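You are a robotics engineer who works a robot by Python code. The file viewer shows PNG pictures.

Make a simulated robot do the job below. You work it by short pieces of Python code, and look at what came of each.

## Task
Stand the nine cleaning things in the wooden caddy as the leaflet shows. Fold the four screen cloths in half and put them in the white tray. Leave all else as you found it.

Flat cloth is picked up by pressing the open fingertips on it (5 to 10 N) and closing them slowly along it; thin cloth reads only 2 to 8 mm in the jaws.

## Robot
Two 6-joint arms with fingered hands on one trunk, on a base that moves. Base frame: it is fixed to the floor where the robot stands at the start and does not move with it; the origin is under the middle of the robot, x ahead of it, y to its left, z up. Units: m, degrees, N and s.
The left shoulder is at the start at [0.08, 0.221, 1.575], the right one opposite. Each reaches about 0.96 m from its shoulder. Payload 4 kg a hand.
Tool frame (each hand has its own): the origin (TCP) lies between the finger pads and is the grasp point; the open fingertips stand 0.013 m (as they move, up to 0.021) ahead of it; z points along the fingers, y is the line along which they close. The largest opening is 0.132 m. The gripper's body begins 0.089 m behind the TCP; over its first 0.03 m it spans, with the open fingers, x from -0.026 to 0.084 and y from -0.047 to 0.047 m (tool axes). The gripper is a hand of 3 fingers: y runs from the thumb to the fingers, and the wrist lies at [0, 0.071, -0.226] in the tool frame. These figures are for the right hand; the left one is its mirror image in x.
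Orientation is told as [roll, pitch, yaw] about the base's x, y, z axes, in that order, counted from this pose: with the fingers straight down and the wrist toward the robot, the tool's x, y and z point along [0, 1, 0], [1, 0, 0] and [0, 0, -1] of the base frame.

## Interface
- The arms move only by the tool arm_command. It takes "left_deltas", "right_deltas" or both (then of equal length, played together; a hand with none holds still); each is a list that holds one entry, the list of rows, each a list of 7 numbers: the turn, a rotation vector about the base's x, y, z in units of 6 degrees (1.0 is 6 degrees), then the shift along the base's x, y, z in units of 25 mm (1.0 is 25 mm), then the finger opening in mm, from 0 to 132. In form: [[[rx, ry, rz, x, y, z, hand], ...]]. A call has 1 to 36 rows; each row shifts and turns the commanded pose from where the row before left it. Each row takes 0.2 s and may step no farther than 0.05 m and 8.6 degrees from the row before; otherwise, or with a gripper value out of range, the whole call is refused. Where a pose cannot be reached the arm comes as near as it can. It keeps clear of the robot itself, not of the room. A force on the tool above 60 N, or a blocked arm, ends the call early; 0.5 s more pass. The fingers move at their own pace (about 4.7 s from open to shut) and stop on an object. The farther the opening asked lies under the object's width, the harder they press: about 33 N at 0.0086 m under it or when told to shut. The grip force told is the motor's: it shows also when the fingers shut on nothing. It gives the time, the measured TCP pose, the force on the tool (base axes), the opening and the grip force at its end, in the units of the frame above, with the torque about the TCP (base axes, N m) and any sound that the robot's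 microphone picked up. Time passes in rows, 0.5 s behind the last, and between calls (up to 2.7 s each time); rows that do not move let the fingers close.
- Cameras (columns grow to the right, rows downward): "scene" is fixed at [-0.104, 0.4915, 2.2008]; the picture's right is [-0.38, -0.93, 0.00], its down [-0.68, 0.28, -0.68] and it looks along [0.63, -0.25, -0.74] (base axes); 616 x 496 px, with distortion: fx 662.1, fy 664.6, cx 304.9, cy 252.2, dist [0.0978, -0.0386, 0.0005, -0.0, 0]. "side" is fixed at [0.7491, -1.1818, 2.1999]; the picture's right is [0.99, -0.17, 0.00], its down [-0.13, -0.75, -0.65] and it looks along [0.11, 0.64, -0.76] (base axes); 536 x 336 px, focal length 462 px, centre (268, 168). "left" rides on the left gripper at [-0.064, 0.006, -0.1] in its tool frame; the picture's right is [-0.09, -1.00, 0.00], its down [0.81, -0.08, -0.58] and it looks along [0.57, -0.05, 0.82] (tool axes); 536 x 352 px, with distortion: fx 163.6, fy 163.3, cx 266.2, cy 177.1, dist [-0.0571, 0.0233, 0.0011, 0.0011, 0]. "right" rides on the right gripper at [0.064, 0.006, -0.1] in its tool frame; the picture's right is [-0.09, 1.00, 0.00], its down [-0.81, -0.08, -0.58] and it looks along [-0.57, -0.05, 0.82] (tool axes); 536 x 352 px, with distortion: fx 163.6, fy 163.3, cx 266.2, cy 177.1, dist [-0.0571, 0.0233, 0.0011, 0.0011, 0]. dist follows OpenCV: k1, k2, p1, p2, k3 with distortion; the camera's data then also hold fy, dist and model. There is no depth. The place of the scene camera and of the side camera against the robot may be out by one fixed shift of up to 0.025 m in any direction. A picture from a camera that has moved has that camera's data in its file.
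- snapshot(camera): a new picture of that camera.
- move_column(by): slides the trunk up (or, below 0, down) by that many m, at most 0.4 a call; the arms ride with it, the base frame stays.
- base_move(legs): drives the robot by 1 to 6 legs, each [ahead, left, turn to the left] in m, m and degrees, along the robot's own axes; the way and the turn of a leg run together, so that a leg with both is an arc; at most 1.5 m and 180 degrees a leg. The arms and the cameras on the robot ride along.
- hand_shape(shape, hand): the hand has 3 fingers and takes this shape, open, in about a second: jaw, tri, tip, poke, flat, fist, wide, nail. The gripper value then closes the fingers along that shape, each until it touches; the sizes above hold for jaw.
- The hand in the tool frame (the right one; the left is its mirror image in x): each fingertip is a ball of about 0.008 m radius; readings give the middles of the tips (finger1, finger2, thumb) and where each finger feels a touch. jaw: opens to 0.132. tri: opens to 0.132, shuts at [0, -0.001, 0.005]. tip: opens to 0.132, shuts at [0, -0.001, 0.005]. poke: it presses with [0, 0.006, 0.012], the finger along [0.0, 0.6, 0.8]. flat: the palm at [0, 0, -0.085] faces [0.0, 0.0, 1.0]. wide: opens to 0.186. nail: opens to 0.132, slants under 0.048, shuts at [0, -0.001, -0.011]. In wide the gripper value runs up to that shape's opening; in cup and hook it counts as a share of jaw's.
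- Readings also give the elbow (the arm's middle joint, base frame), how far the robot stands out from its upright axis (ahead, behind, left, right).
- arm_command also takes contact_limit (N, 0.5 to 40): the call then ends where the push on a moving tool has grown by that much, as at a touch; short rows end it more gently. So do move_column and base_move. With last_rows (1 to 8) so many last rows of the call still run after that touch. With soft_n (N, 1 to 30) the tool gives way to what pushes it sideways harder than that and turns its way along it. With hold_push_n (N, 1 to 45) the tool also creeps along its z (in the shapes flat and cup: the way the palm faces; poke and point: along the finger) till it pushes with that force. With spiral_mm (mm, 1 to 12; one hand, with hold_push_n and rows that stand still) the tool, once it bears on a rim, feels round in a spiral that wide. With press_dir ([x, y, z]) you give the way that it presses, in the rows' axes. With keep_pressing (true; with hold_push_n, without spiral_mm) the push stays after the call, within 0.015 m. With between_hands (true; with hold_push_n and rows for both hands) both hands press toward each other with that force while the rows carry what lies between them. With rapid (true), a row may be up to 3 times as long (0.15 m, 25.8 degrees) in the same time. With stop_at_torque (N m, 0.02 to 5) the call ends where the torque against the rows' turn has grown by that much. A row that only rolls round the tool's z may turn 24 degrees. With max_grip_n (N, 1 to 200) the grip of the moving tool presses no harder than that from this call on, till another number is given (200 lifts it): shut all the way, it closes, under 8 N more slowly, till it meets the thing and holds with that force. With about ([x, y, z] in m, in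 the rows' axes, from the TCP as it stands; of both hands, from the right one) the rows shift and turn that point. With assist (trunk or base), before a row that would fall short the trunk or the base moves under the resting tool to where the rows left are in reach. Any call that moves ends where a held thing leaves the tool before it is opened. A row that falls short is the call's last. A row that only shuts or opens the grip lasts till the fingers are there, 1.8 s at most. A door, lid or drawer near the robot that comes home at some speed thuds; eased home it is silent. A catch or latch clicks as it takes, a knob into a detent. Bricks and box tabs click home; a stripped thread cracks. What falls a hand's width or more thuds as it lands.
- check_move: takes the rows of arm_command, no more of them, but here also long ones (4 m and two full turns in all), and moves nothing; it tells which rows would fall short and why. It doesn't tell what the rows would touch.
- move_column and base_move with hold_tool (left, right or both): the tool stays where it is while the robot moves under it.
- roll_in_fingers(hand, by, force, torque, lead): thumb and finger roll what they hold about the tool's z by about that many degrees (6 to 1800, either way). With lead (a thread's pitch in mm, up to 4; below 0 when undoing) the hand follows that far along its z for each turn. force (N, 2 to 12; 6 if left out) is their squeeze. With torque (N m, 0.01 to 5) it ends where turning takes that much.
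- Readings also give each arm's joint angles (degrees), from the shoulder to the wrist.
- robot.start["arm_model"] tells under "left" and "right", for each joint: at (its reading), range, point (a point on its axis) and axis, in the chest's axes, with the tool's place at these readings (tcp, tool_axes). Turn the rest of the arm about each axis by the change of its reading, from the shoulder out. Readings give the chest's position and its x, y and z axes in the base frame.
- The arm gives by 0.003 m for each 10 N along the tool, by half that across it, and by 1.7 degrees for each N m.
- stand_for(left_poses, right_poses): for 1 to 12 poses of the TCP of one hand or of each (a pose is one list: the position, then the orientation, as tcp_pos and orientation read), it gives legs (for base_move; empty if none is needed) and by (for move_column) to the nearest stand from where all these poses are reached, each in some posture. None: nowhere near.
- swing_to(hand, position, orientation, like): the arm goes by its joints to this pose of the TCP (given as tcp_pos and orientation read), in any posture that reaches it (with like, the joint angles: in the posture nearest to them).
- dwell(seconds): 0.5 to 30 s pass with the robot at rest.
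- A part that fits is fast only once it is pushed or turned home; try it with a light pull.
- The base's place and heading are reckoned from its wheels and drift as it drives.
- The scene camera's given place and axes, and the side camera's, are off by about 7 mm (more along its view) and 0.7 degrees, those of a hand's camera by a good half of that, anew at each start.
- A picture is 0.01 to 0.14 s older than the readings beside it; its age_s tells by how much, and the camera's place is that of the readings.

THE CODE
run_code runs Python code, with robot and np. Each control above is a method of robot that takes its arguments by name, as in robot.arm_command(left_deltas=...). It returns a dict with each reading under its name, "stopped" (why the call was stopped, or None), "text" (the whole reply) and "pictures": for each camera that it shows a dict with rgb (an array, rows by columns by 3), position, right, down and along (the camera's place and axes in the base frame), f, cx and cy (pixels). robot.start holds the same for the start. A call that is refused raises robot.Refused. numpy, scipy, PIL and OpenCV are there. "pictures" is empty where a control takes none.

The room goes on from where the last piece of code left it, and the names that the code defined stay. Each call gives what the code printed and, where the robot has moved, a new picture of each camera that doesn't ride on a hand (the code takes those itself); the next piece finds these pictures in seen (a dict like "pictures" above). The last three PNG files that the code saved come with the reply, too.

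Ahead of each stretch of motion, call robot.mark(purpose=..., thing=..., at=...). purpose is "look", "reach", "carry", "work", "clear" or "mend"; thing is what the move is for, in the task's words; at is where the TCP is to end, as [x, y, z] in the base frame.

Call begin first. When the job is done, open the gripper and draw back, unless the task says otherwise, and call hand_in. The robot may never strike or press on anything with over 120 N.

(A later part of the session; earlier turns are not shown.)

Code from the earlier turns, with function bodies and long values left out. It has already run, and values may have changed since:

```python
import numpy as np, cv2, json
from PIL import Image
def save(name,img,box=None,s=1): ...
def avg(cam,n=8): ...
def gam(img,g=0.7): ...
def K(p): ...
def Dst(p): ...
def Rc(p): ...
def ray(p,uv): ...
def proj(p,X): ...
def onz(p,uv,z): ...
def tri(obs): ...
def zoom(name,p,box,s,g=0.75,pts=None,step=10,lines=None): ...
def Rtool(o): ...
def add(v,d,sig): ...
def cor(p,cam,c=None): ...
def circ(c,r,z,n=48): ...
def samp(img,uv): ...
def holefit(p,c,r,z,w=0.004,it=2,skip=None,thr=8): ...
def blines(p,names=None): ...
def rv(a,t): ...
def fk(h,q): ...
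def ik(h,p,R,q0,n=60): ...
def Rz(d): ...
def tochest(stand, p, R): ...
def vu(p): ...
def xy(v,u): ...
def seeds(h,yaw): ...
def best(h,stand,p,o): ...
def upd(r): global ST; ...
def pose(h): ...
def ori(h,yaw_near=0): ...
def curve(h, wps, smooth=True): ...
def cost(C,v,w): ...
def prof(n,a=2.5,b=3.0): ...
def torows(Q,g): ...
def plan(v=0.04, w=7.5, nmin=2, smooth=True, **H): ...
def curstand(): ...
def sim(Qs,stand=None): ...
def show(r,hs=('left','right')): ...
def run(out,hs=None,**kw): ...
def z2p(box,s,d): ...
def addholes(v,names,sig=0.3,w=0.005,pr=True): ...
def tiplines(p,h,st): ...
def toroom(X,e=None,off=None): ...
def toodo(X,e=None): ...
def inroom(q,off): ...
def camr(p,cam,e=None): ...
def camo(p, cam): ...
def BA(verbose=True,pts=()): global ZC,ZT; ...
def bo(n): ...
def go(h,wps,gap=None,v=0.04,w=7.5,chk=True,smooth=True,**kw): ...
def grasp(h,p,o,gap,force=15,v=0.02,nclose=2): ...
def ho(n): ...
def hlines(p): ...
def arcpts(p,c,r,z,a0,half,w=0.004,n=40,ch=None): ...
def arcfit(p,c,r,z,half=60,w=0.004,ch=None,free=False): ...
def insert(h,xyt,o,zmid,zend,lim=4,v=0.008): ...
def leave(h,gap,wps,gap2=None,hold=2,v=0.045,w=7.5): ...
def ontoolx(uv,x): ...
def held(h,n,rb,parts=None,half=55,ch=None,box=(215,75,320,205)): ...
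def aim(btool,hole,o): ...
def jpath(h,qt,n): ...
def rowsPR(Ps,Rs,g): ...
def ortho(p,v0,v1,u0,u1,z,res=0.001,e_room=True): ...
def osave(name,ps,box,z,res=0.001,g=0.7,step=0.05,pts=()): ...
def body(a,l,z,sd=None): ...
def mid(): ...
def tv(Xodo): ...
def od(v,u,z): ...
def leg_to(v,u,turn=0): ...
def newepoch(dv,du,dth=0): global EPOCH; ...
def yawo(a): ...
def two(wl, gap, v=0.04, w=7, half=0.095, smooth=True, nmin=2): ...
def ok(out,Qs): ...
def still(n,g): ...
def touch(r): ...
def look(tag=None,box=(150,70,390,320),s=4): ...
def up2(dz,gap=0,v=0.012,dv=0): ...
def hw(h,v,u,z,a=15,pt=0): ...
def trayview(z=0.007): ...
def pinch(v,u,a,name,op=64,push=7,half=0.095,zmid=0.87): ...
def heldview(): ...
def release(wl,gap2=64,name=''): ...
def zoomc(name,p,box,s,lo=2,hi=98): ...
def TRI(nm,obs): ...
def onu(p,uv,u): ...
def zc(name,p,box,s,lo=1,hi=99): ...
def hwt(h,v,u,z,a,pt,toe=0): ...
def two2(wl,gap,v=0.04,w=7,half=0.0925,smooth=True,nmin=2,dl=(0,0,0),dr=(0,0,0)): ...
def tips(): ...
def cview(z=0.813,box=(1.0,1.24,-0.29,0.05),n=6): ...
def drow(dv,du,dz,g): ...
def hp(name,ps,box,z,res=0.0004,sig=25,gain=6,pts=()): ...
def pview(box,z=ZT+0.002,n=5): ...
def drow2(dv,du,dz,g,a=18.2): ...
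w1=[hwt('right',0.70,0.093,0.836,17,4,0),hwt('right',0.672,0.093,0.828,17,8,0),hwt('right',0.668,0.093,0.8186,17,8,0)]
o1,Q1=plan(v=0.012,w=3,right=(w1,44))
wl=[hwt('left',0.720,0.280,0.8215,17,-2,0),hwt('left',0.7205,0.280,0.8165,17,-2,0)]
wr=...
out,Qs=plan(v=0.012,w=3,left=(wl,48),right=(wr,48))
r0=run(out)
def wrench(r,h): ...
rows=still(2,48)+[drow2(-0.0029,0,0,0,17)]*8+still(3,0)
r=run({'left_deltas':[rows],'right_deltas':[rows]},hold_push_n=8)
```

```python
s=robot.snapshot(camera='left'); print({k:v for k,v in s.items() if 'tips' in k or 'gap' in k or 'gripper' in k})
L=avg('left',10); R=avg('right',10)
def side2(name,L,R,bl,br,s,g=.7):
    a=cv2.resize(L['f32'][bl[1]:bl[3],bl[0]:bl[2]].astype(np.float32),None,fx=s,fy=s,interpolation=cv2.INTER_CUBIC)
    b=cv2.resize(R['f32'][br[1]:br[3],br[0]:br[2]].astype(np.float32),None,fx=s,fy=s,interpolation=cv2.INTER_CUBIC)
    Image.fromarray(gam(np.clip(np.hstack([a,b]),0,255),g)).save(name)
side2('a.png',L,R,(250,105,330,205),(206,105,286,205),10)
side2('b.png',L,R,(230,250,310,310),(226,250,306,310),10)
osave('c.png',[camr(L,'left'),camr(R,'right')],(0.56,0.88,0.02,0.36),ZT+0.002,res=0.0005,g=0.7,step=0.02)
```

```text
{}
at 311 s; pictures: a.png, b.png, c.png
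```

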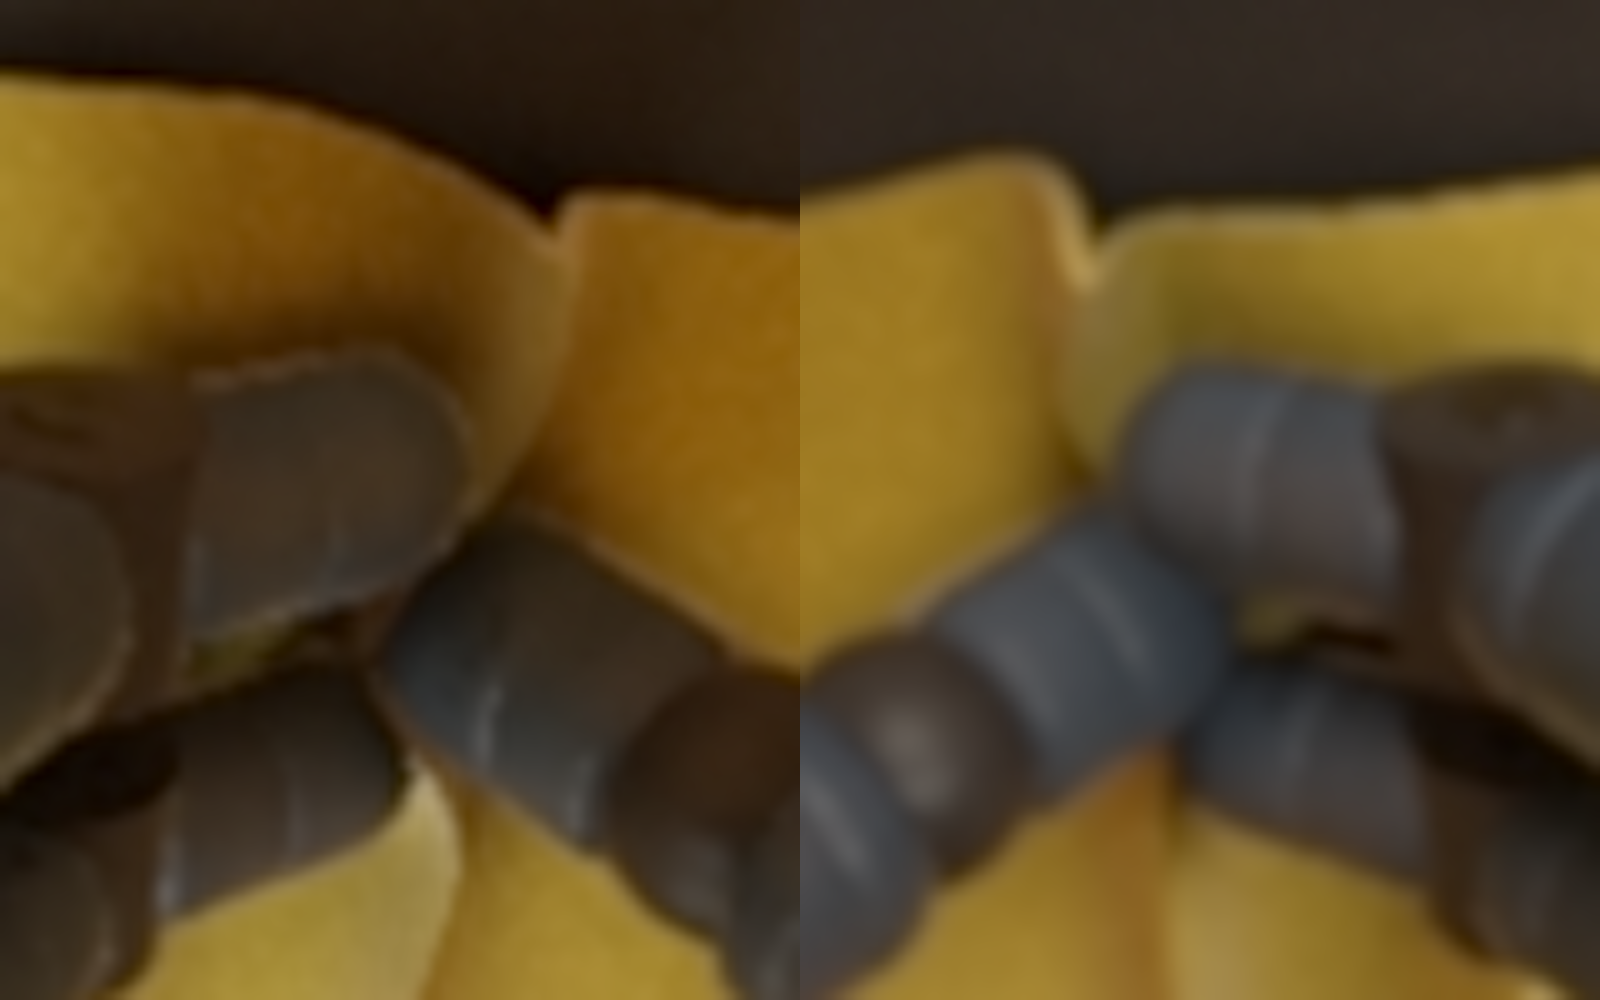

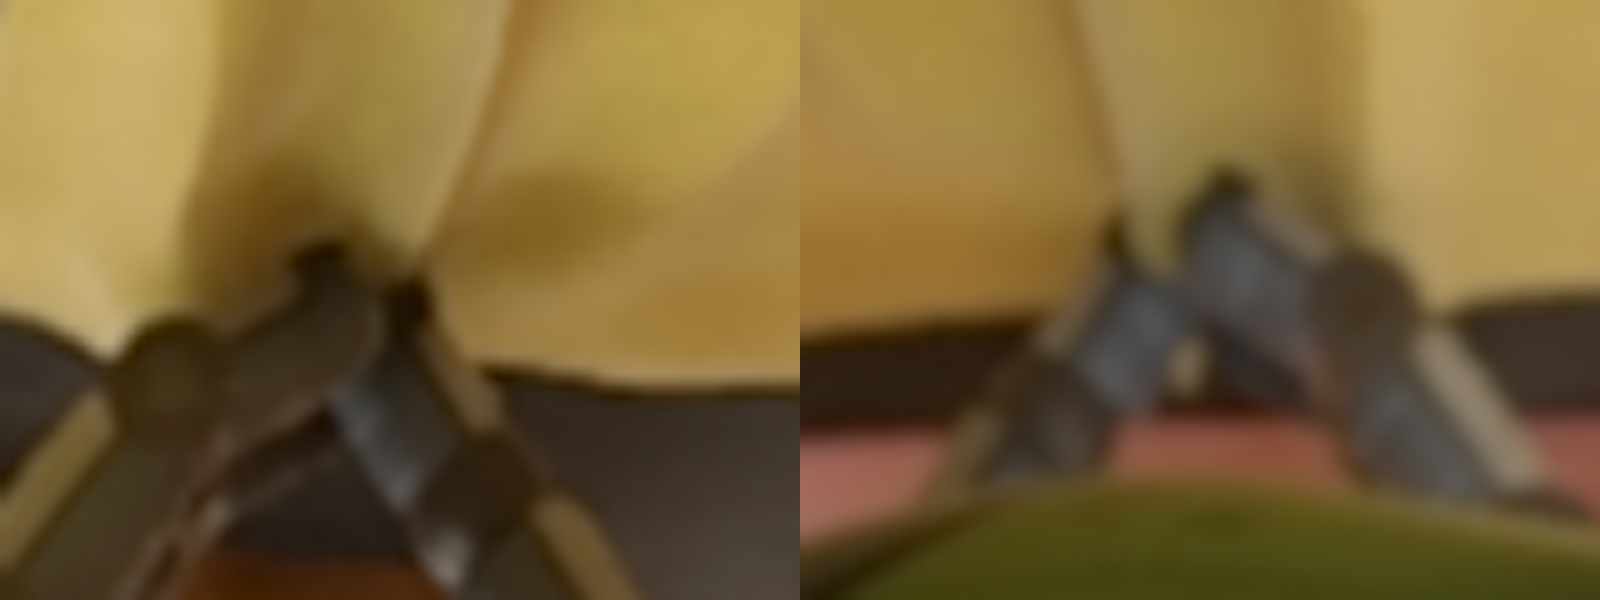

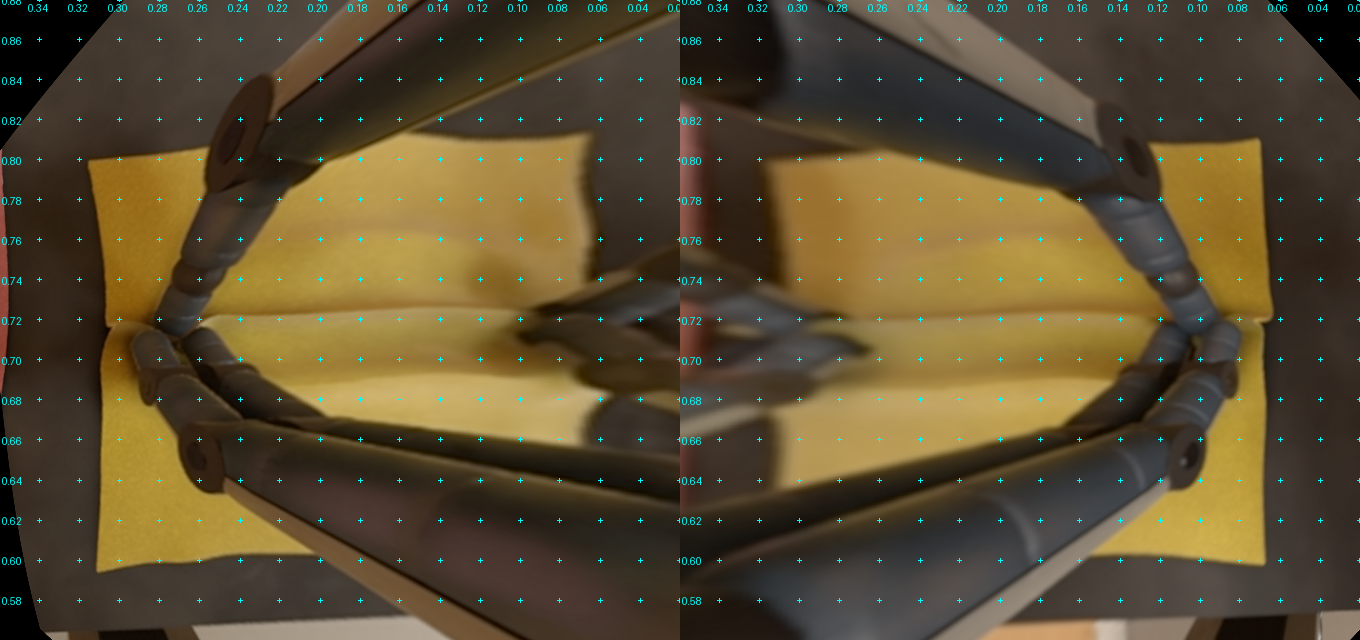

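```python
wl=[hwt('left',0.697,0.280,0.822,17,-1.5,0),hwt('left',0.6995,0.280,0.842,17,-0.8,0)]
wr=[hwt('right',0.700,0.093,0.822,17,-1.5,0),hwt('right',0.7045,0.093,0.842,17,-0.8,0)]
out,Qs=plan(v=0.006,w=3,left=(wl,72),right=(wr,72),nmin=8); ok(out,Qs)
for h in('left','right'):
    out[h+'_deltas'][0][0][6]=0.; out[h+'_deltas'][0]+=still(1,72)
robot.mark(purpose='mend',thing='yellow screen cloth',at=[*map(float,od(0.702,0.186,0.817))])
r=run(out); touch(r)
L,R=pview((0.56,0.88,0.02,0.36))
```

```text
t 313.1 stopped None base [0.1961, 0.241, 17.8] chest z 1.4951
  left [0.5931, 0.4503, 0.8397] [-0.1, -1.2, -162.7] F [-0.3, -0.5, -0.5] T [0.09, -0.09, -0.01] gap 0.0722 grip 0.1 q [-26.2, -8.1, 0.0, 95.9, -19.9, -53.4, -147.4]
  right [0.6481, 0.2709, 0.8396] [0.1, -1.2, -162.6] F [0.2, -6.4, 0.9] T [0.94, 0.05, 0.22] gap 0.073 grip 0.1 q [-21.0, -10.5, 0.0, 98.0, -17.1, -51.9, -152.3]
{'left_fingertips': [[-0.0115, 0.0436, 0.005], [0.0112, 0.0433, 0.0047], [-0.0007, -0.0452, 0.0042]], 'right_fingertips': [[0.0118, 0.0441, 0.0053], [-0.0121, 0.0436, 0.0046], [0.0, -0.0451, 0.0044]]}
[[0.655 0.291 0.828]
 [0.656 0.268 0.828]
 [0.744 0.283 0.827]
 [0.661 0.08  0.827]
 [0.66  0.104 0.828]
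 [0.749 0.095 0.826]]
at 313 s; pictures: scene, side, a.png, b.png, c.png
```

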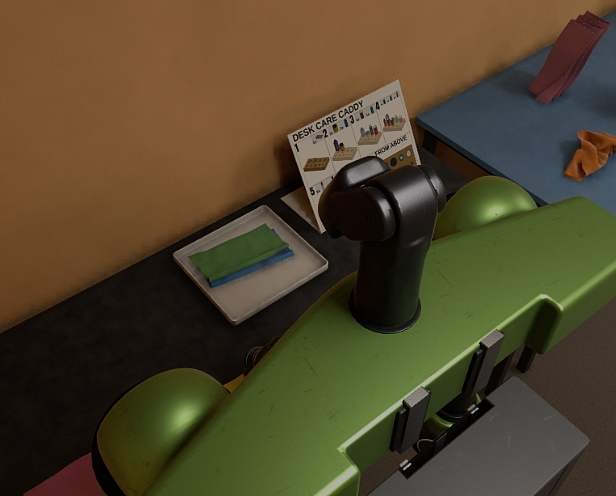

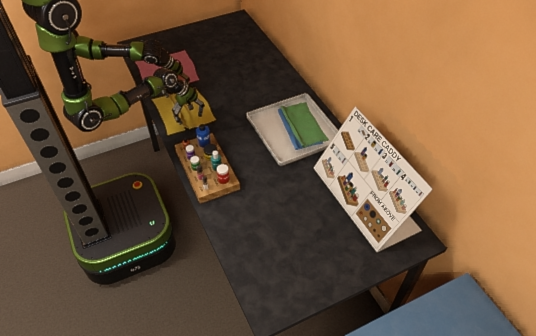

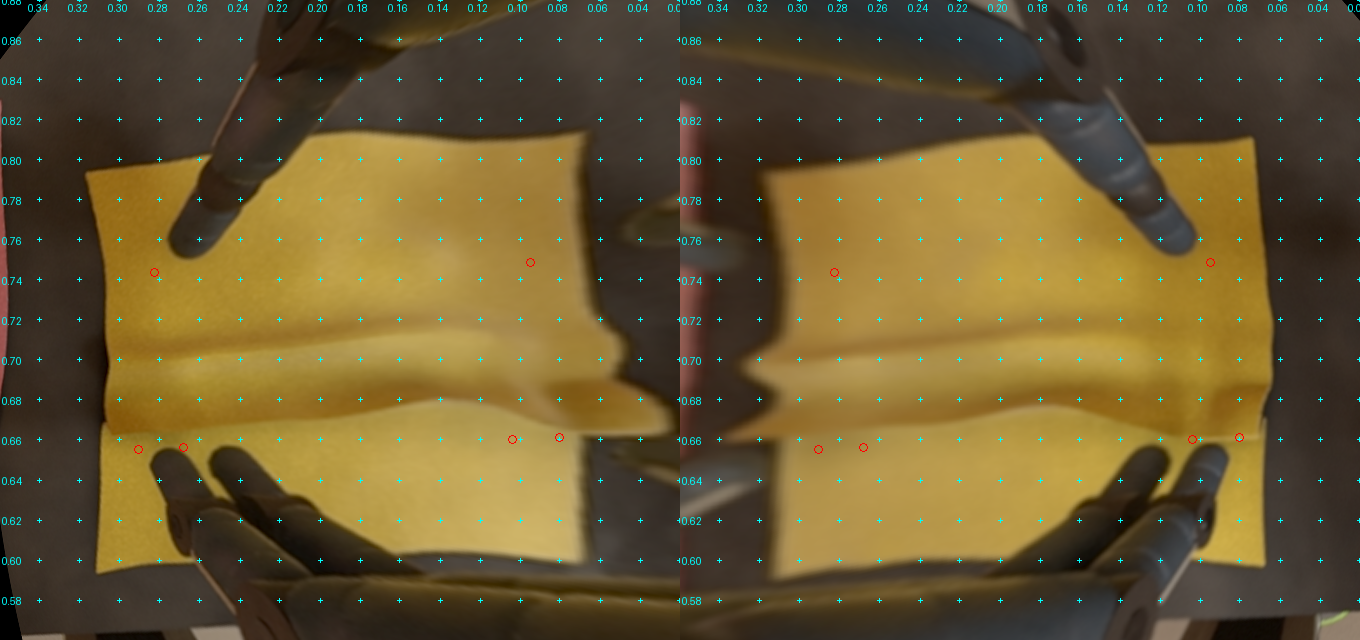

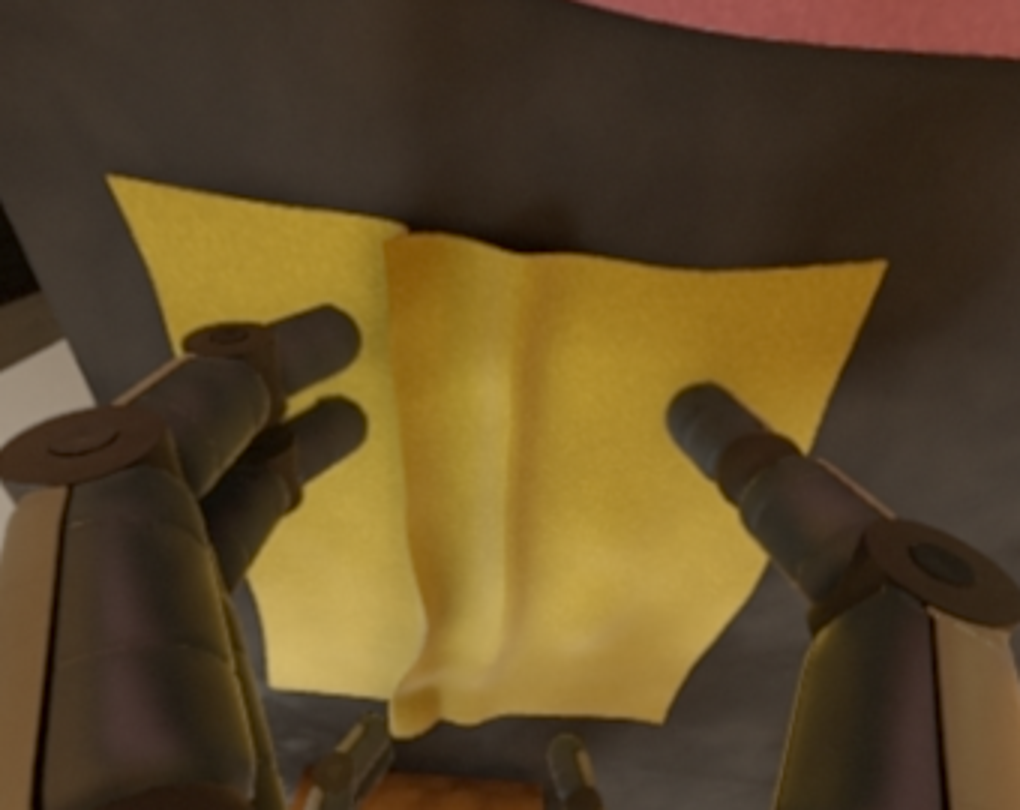

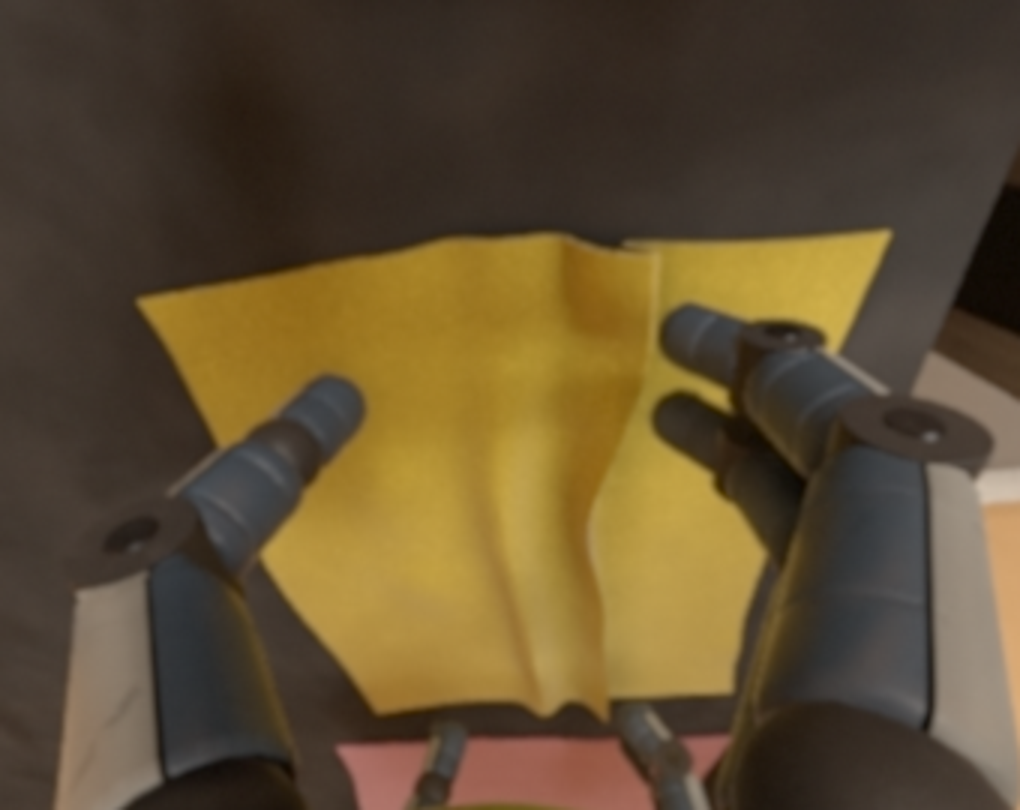

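```python
def thumbpose(h,vt,u,zb,gap,pt,a=17):
    y=gap/2000+0.009; p=np.radians(pt)
    return hwt(h,vt-y*np.cos(p)-0.0043*np.sin(p),u,zb+0.008+0.0043*np.cos(p)-y*np.sin(p),a,pt,0)
wl=[thumbpose('left',0.762,0.281,0.812,100,-4),thumbpose('left',0.765,0.281,0.8014,100,-4)]
wr=[thumbpose('right',0.772,0.093,0.812,100,-4),thumbpose('right',0.775,0.093,0.8014,100,-4)]
out,Qs=plan(v=0.009,w=3,left=(wl,100),right=(wr,100),nmin=6); sim(Qs); ok(out,Qs)
out['left_deltas'][0]+=[drow2(0.003,0,0,100,17)]+[drow2(0.0056,0,0,100,17)]*5+[drow2(0.003,0,0,100,17)]
out['right_deltas'][0]+=[drow2(0.0023,0,0,100,17)]+[drow2(0.0043,0,0,100,17)]*5+[drow2(0.0023,0,0,100,17)]
r=run(out); touch(r)
L,R=pview((0.56,0.88,0.02,0.36))
```

```text
left rows 6 min margin 23 at 3 max err 0.0001 elbow z 1.12 q end [ -25.   -4.   89.  -18.  -52. -149.]
right rows 6 min margin 17 at 3 max err 0.0001 elbow z 1.12 q end [ -19.   -6.   90.  -15.  -51. -155.]
t 316.3 stopped None base [0.1961, 0.241, 17.8] chest z 1.4951
  left [0.6323, 0.4624, 0.8183] [0.3, -3.8, -162.2] F [-0.2, 0.1, -0.6] T [-0.02, -0.07, -0.01] gap 0.1003 grip 0.0 q [-22.7, -0.5, 0.0, 85.0, -16.6, -51.4, -150.7]
  right [0.6849, 0.2816, 0.8178] [-0.4, -3.7, -162.6] F [-0.5, -6.6, 2.1] T [0.98, -0.05, 0.17] gap 0.0979 grip 0.1 q [-17.8, -3.2, 0.0, 87.8, -13.7, -50.2, -156.0]
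{'left_fingertips': [[-0.012, 0.0582, 0.0052], [0.012, 0.057, 0.0049], [0.0006, -0.0601, 0.004]], 'right_fingertips': [[0.0122, 0.0592, 0.0046], [-0.0117, 0.0585, 0.0053], [0.0003, -0.0592, 0.0038]]}
[[0.681 0.291 0.809]
 [0.684 0.268 0.809]
 [0.8   0.284 0.802]
 [0.684 0.079 0.809]
 [0.684 0.103 0.808]
 [0.802 0.095 0.802]]
at 316 s; pictures: scene, side, a.png, b.png, c.png
```

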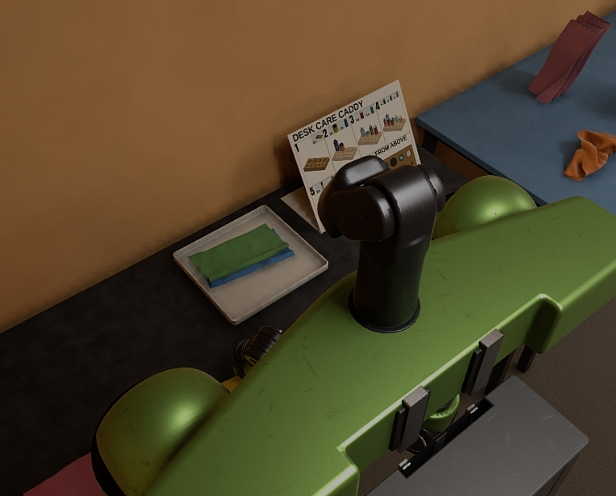

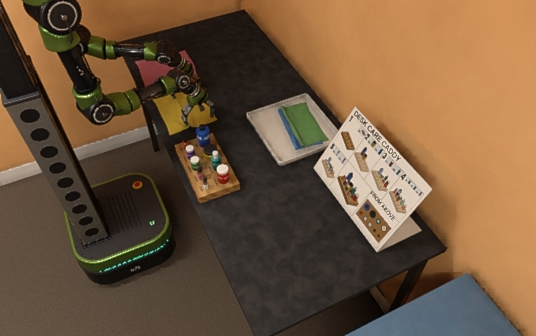

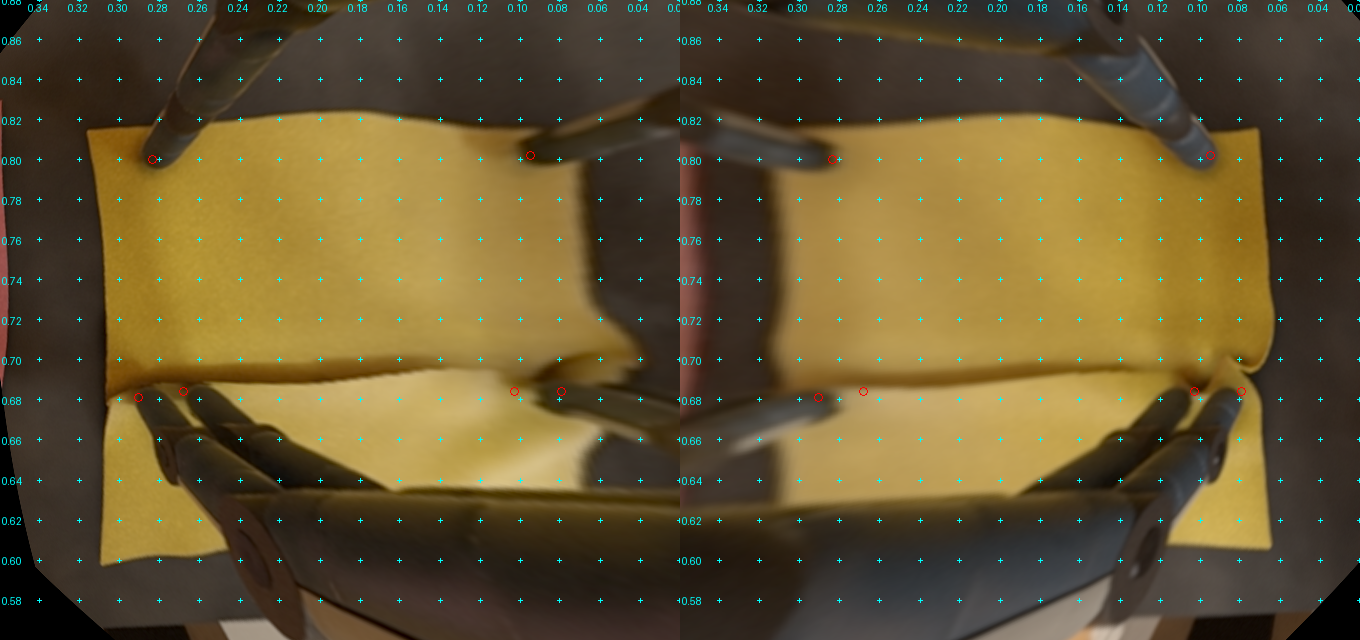

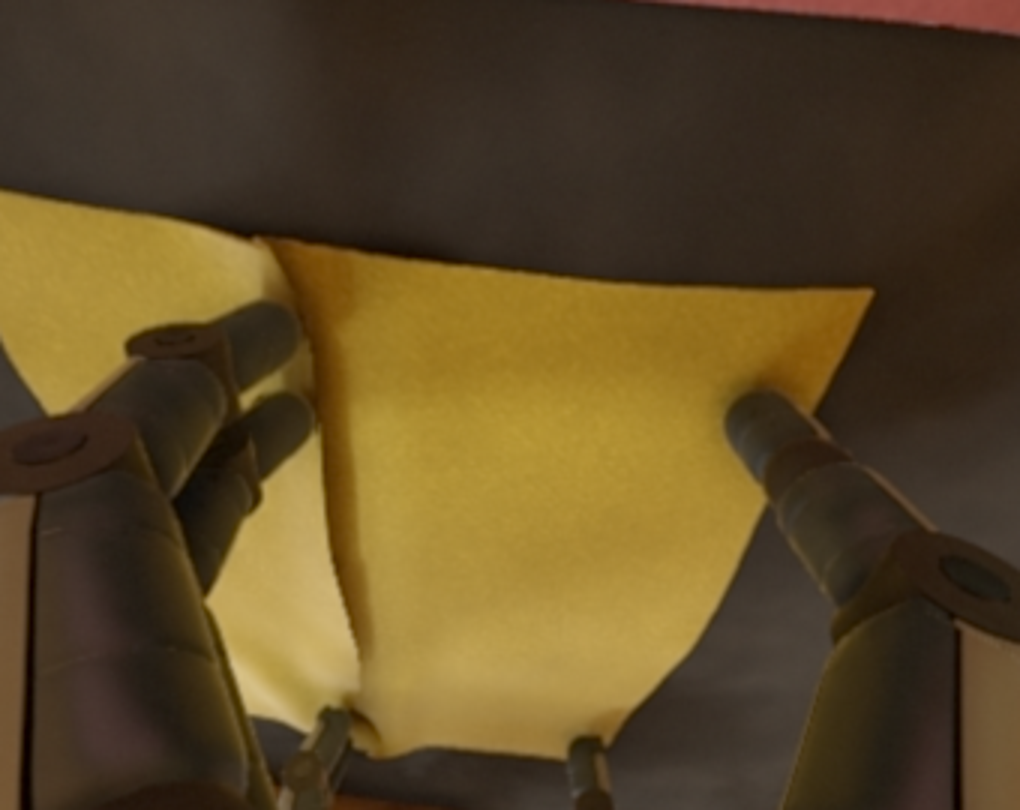

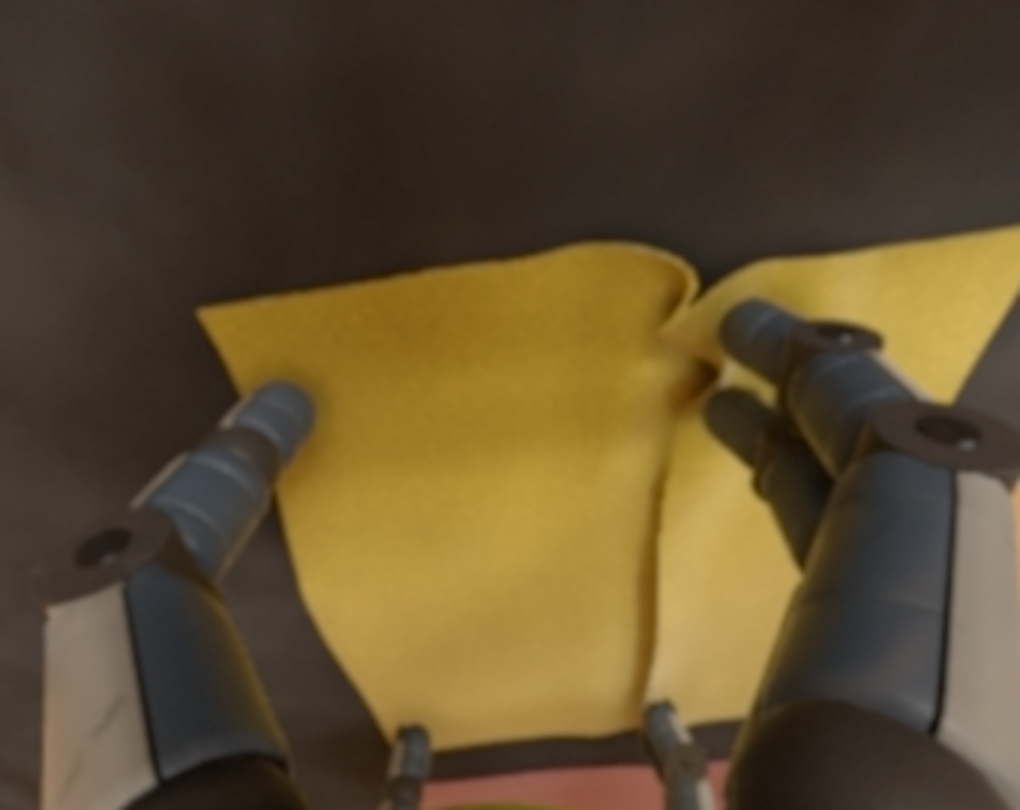

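```python
wl=[thumbpose('left',0.797,0.282,0.8055,100,-3.5),hwt('left',0.718,0.2805,0.8215,17,-3,0),hwt('left',0.7035,0.280,0.8175,17,-2.5,0)]
wr=[thumbpose('right',0.799,0.094,0.8055,100,-3.5),hwt('right',0.720,0.093,0.8215,17,-3,0),hwt('right',0.7055,0.093,0.8175,17,-2.5,0)]
out,Qs=plan(v=0.0036,w=3,left=(wl,33),right=(wr,33),nmin=12); ok(out,Qs); print(len(out['left_deltas'][0]))
for h in('left','right'): out[h+'_deltas'][0][0][6]=100.
r=run(out); touch(r)
L,R=pview((0.56,0.88,0.02,0.36))
```

```text
14
t 319.7 stopped None base [0.1961, 0.241, 17.8] chest z 1.4951
  left [0.5975, 0.4509, 0.8173] [-0.2, -2.9, -162.7] F [0.2, 0.0, 0.2] T [-0.01, 0.02, 0.0] gap 0.0336 grip 0.1 q [-25.6, -5.9, 0.0, 90.3, -19.3, -51.5, -147.4]
  right [0.649, 0.2714, 0.8175] [0.2, -2.5, -162.6] F [0.7, -6.0, 1.9] T [0.9, 0.14, 0.22] gap 0.0326 grip 0.0 q [-20.7, -9.0, 0.0, 93.2, -16.9, -49.8, -151.9]
{'left_fingertips': [[-0.0123, 0.0233, 0.005], [0.0118, 0.0242, 0.0052], [-0.0006, -0.0265, 0.0034]], 'right_fingertips': [[0.0126, 0.0241, 0.0051], [-0.0122, 0.0249, 0.0068], [0.0001, -0.0259, 0.0038]]}
[[0.68  0.292 0.806]
 [0.68  0.268 0.805]
 [0.73  0.282 0.805]
 [0.682 0.08  0.806]
 [0.68  0.105 0.804]
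 [0.731 0.094 0.805]]
at 320 s; pictures: scene, side, a.png, b.png, c.png
```

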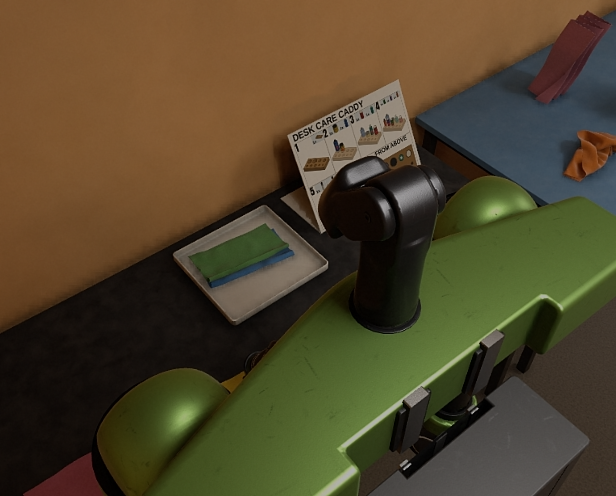

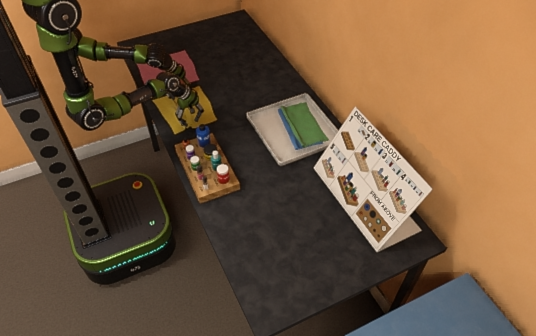

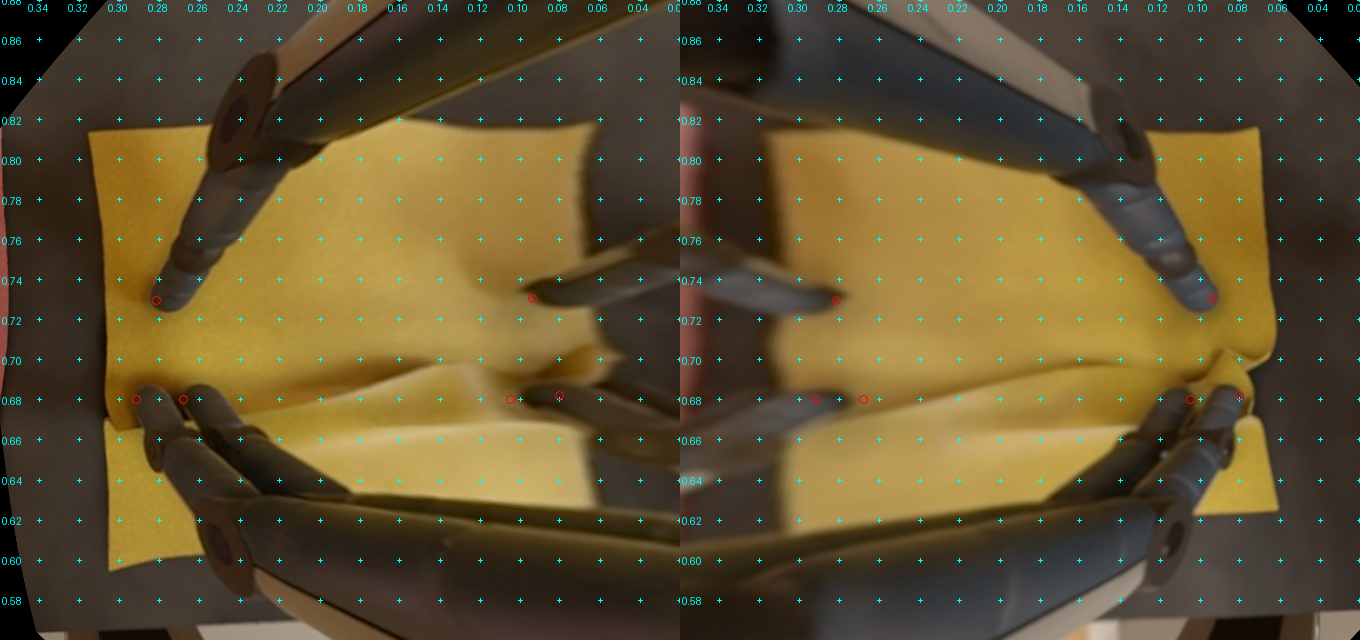

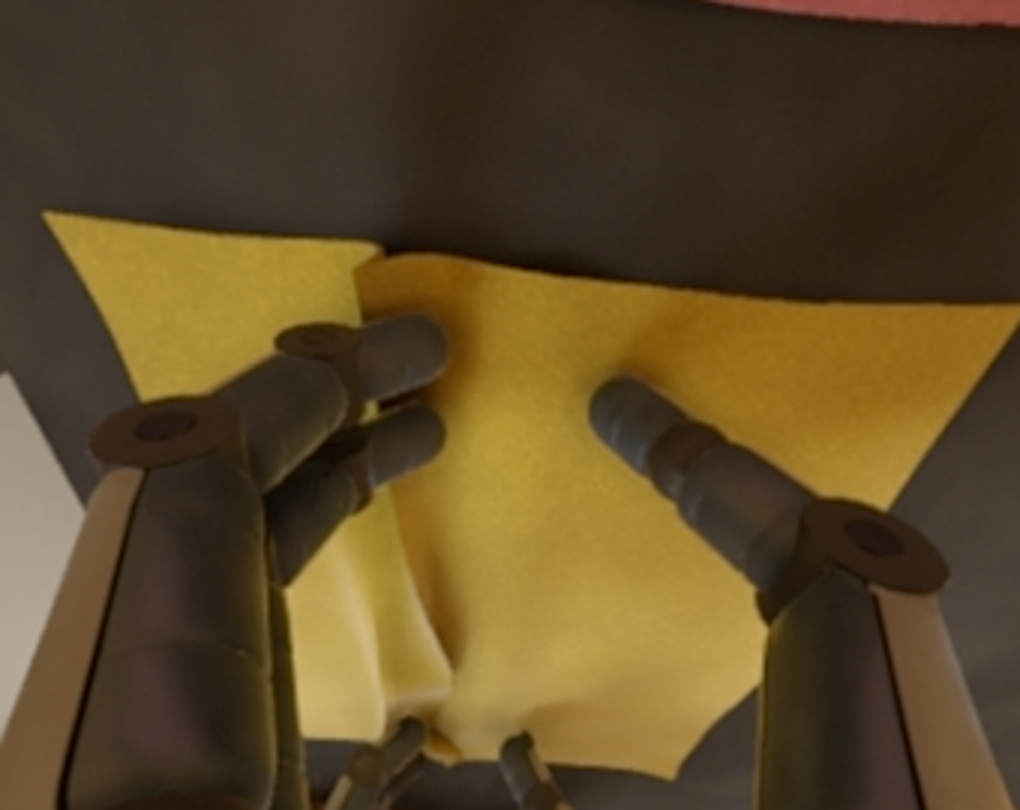

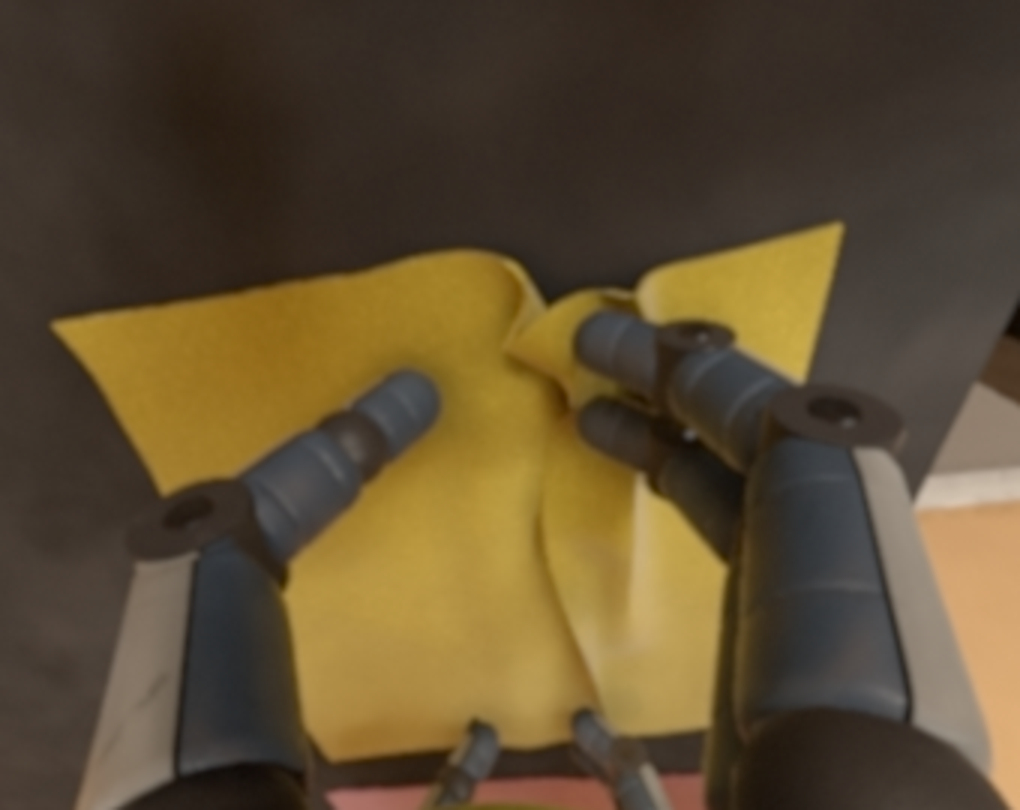

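```python
wl=[hwt('left',0.705,0.280,0.838,17,-3,0),thumbpose('left',0.785,0.281,0.822,64,-7),thumbpose('left',0.799,0.281,0.8008,64,-7)]
wr=[hwt('right',0.707,0.093,0.838,17,-3,0),thumbpose('right',0.785,0.093,0.822,64,-7),thumbpose('right',0.799,0.093,0.8008,64,-7)]
out,Qs=plan(v=0.011,w=3,left=(wl,64),right=(wr,64),nmin=8); sim(Qs); ok(out,Qs)
for h in('left','right'):
    for k in range(2): out[h+'_deltas'][0][k][6]=33.
    out[h+'_deltas'][0]+=still(1,64)+[drow2(0.004,0,0,64,17)]+[drow2(0.008,0,0,64,17)]*7+[drow2(0.005,0,0,64,17)]
robot.mark(purpose='mend',thing='yellow screen cloth',at=[*map(float,od(0.823,0.186,0.818))])
r=run(out); touch(r)
L,R=pview((0.58,0.90,0.02,0.36))
```

```text
left rows 11 min margin 18 at 8 max err 0.0001 elbow z 1.12 q end [ -21.    5.   79.  -14.  -53. -154.]
right rows 11 min margin 12 at 8 max err 0.0001 elbow z 1.12 q end [ -16.    2.   82.  -11.  -53. -159.]
t 324.5 stopped None base [0.1961, 0.241, 17.8] chest z 1.4951
  left [0.7112, 0.4848, 0.8197] [0.1, -6.5, -162.7] F [-3.8, -1.1, 5.1] T [0.05, -0.22, -0.03] gap 0.0643 grip 0.1 q [-18.6, 14.0, 0.0, 67.5, -12.9, -50.0, -156.4]
  right [0.7616, 0.3044, 0.8195] [-0.1, -6.7, -162.6] F [-3.3, -7.5, 5.5] T [1.05, -0.2, 0.17] gap 0.0641 grip 0.1 q [-14.0, 11.0, 0.0, 71.6, -10.2, -50.5, -161.2]
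{'left_fingertips': [[-0.0119, 0.0405, 0.0054], [0.0122, 0.0398, 0.0048], [0.0, -0.0428, 0.0036]], 'right_fingertips': [[0.0115, 0.0408, 0.0055], [-0.0121, 0.0405, 0.0054], [0.0003, -0.0423, 0.004]]}
[[0.781 0.293 0.811]
 [0.783 0.269 0.811]
 [0.864 0.284 0.803]
 [0.782 0.082 0.811]
 [0.782 0.106 0.811]
 [0.864 0.096 0.803]]
at 324 s; pictures: scene, side, a.png, b.png, c.png
```

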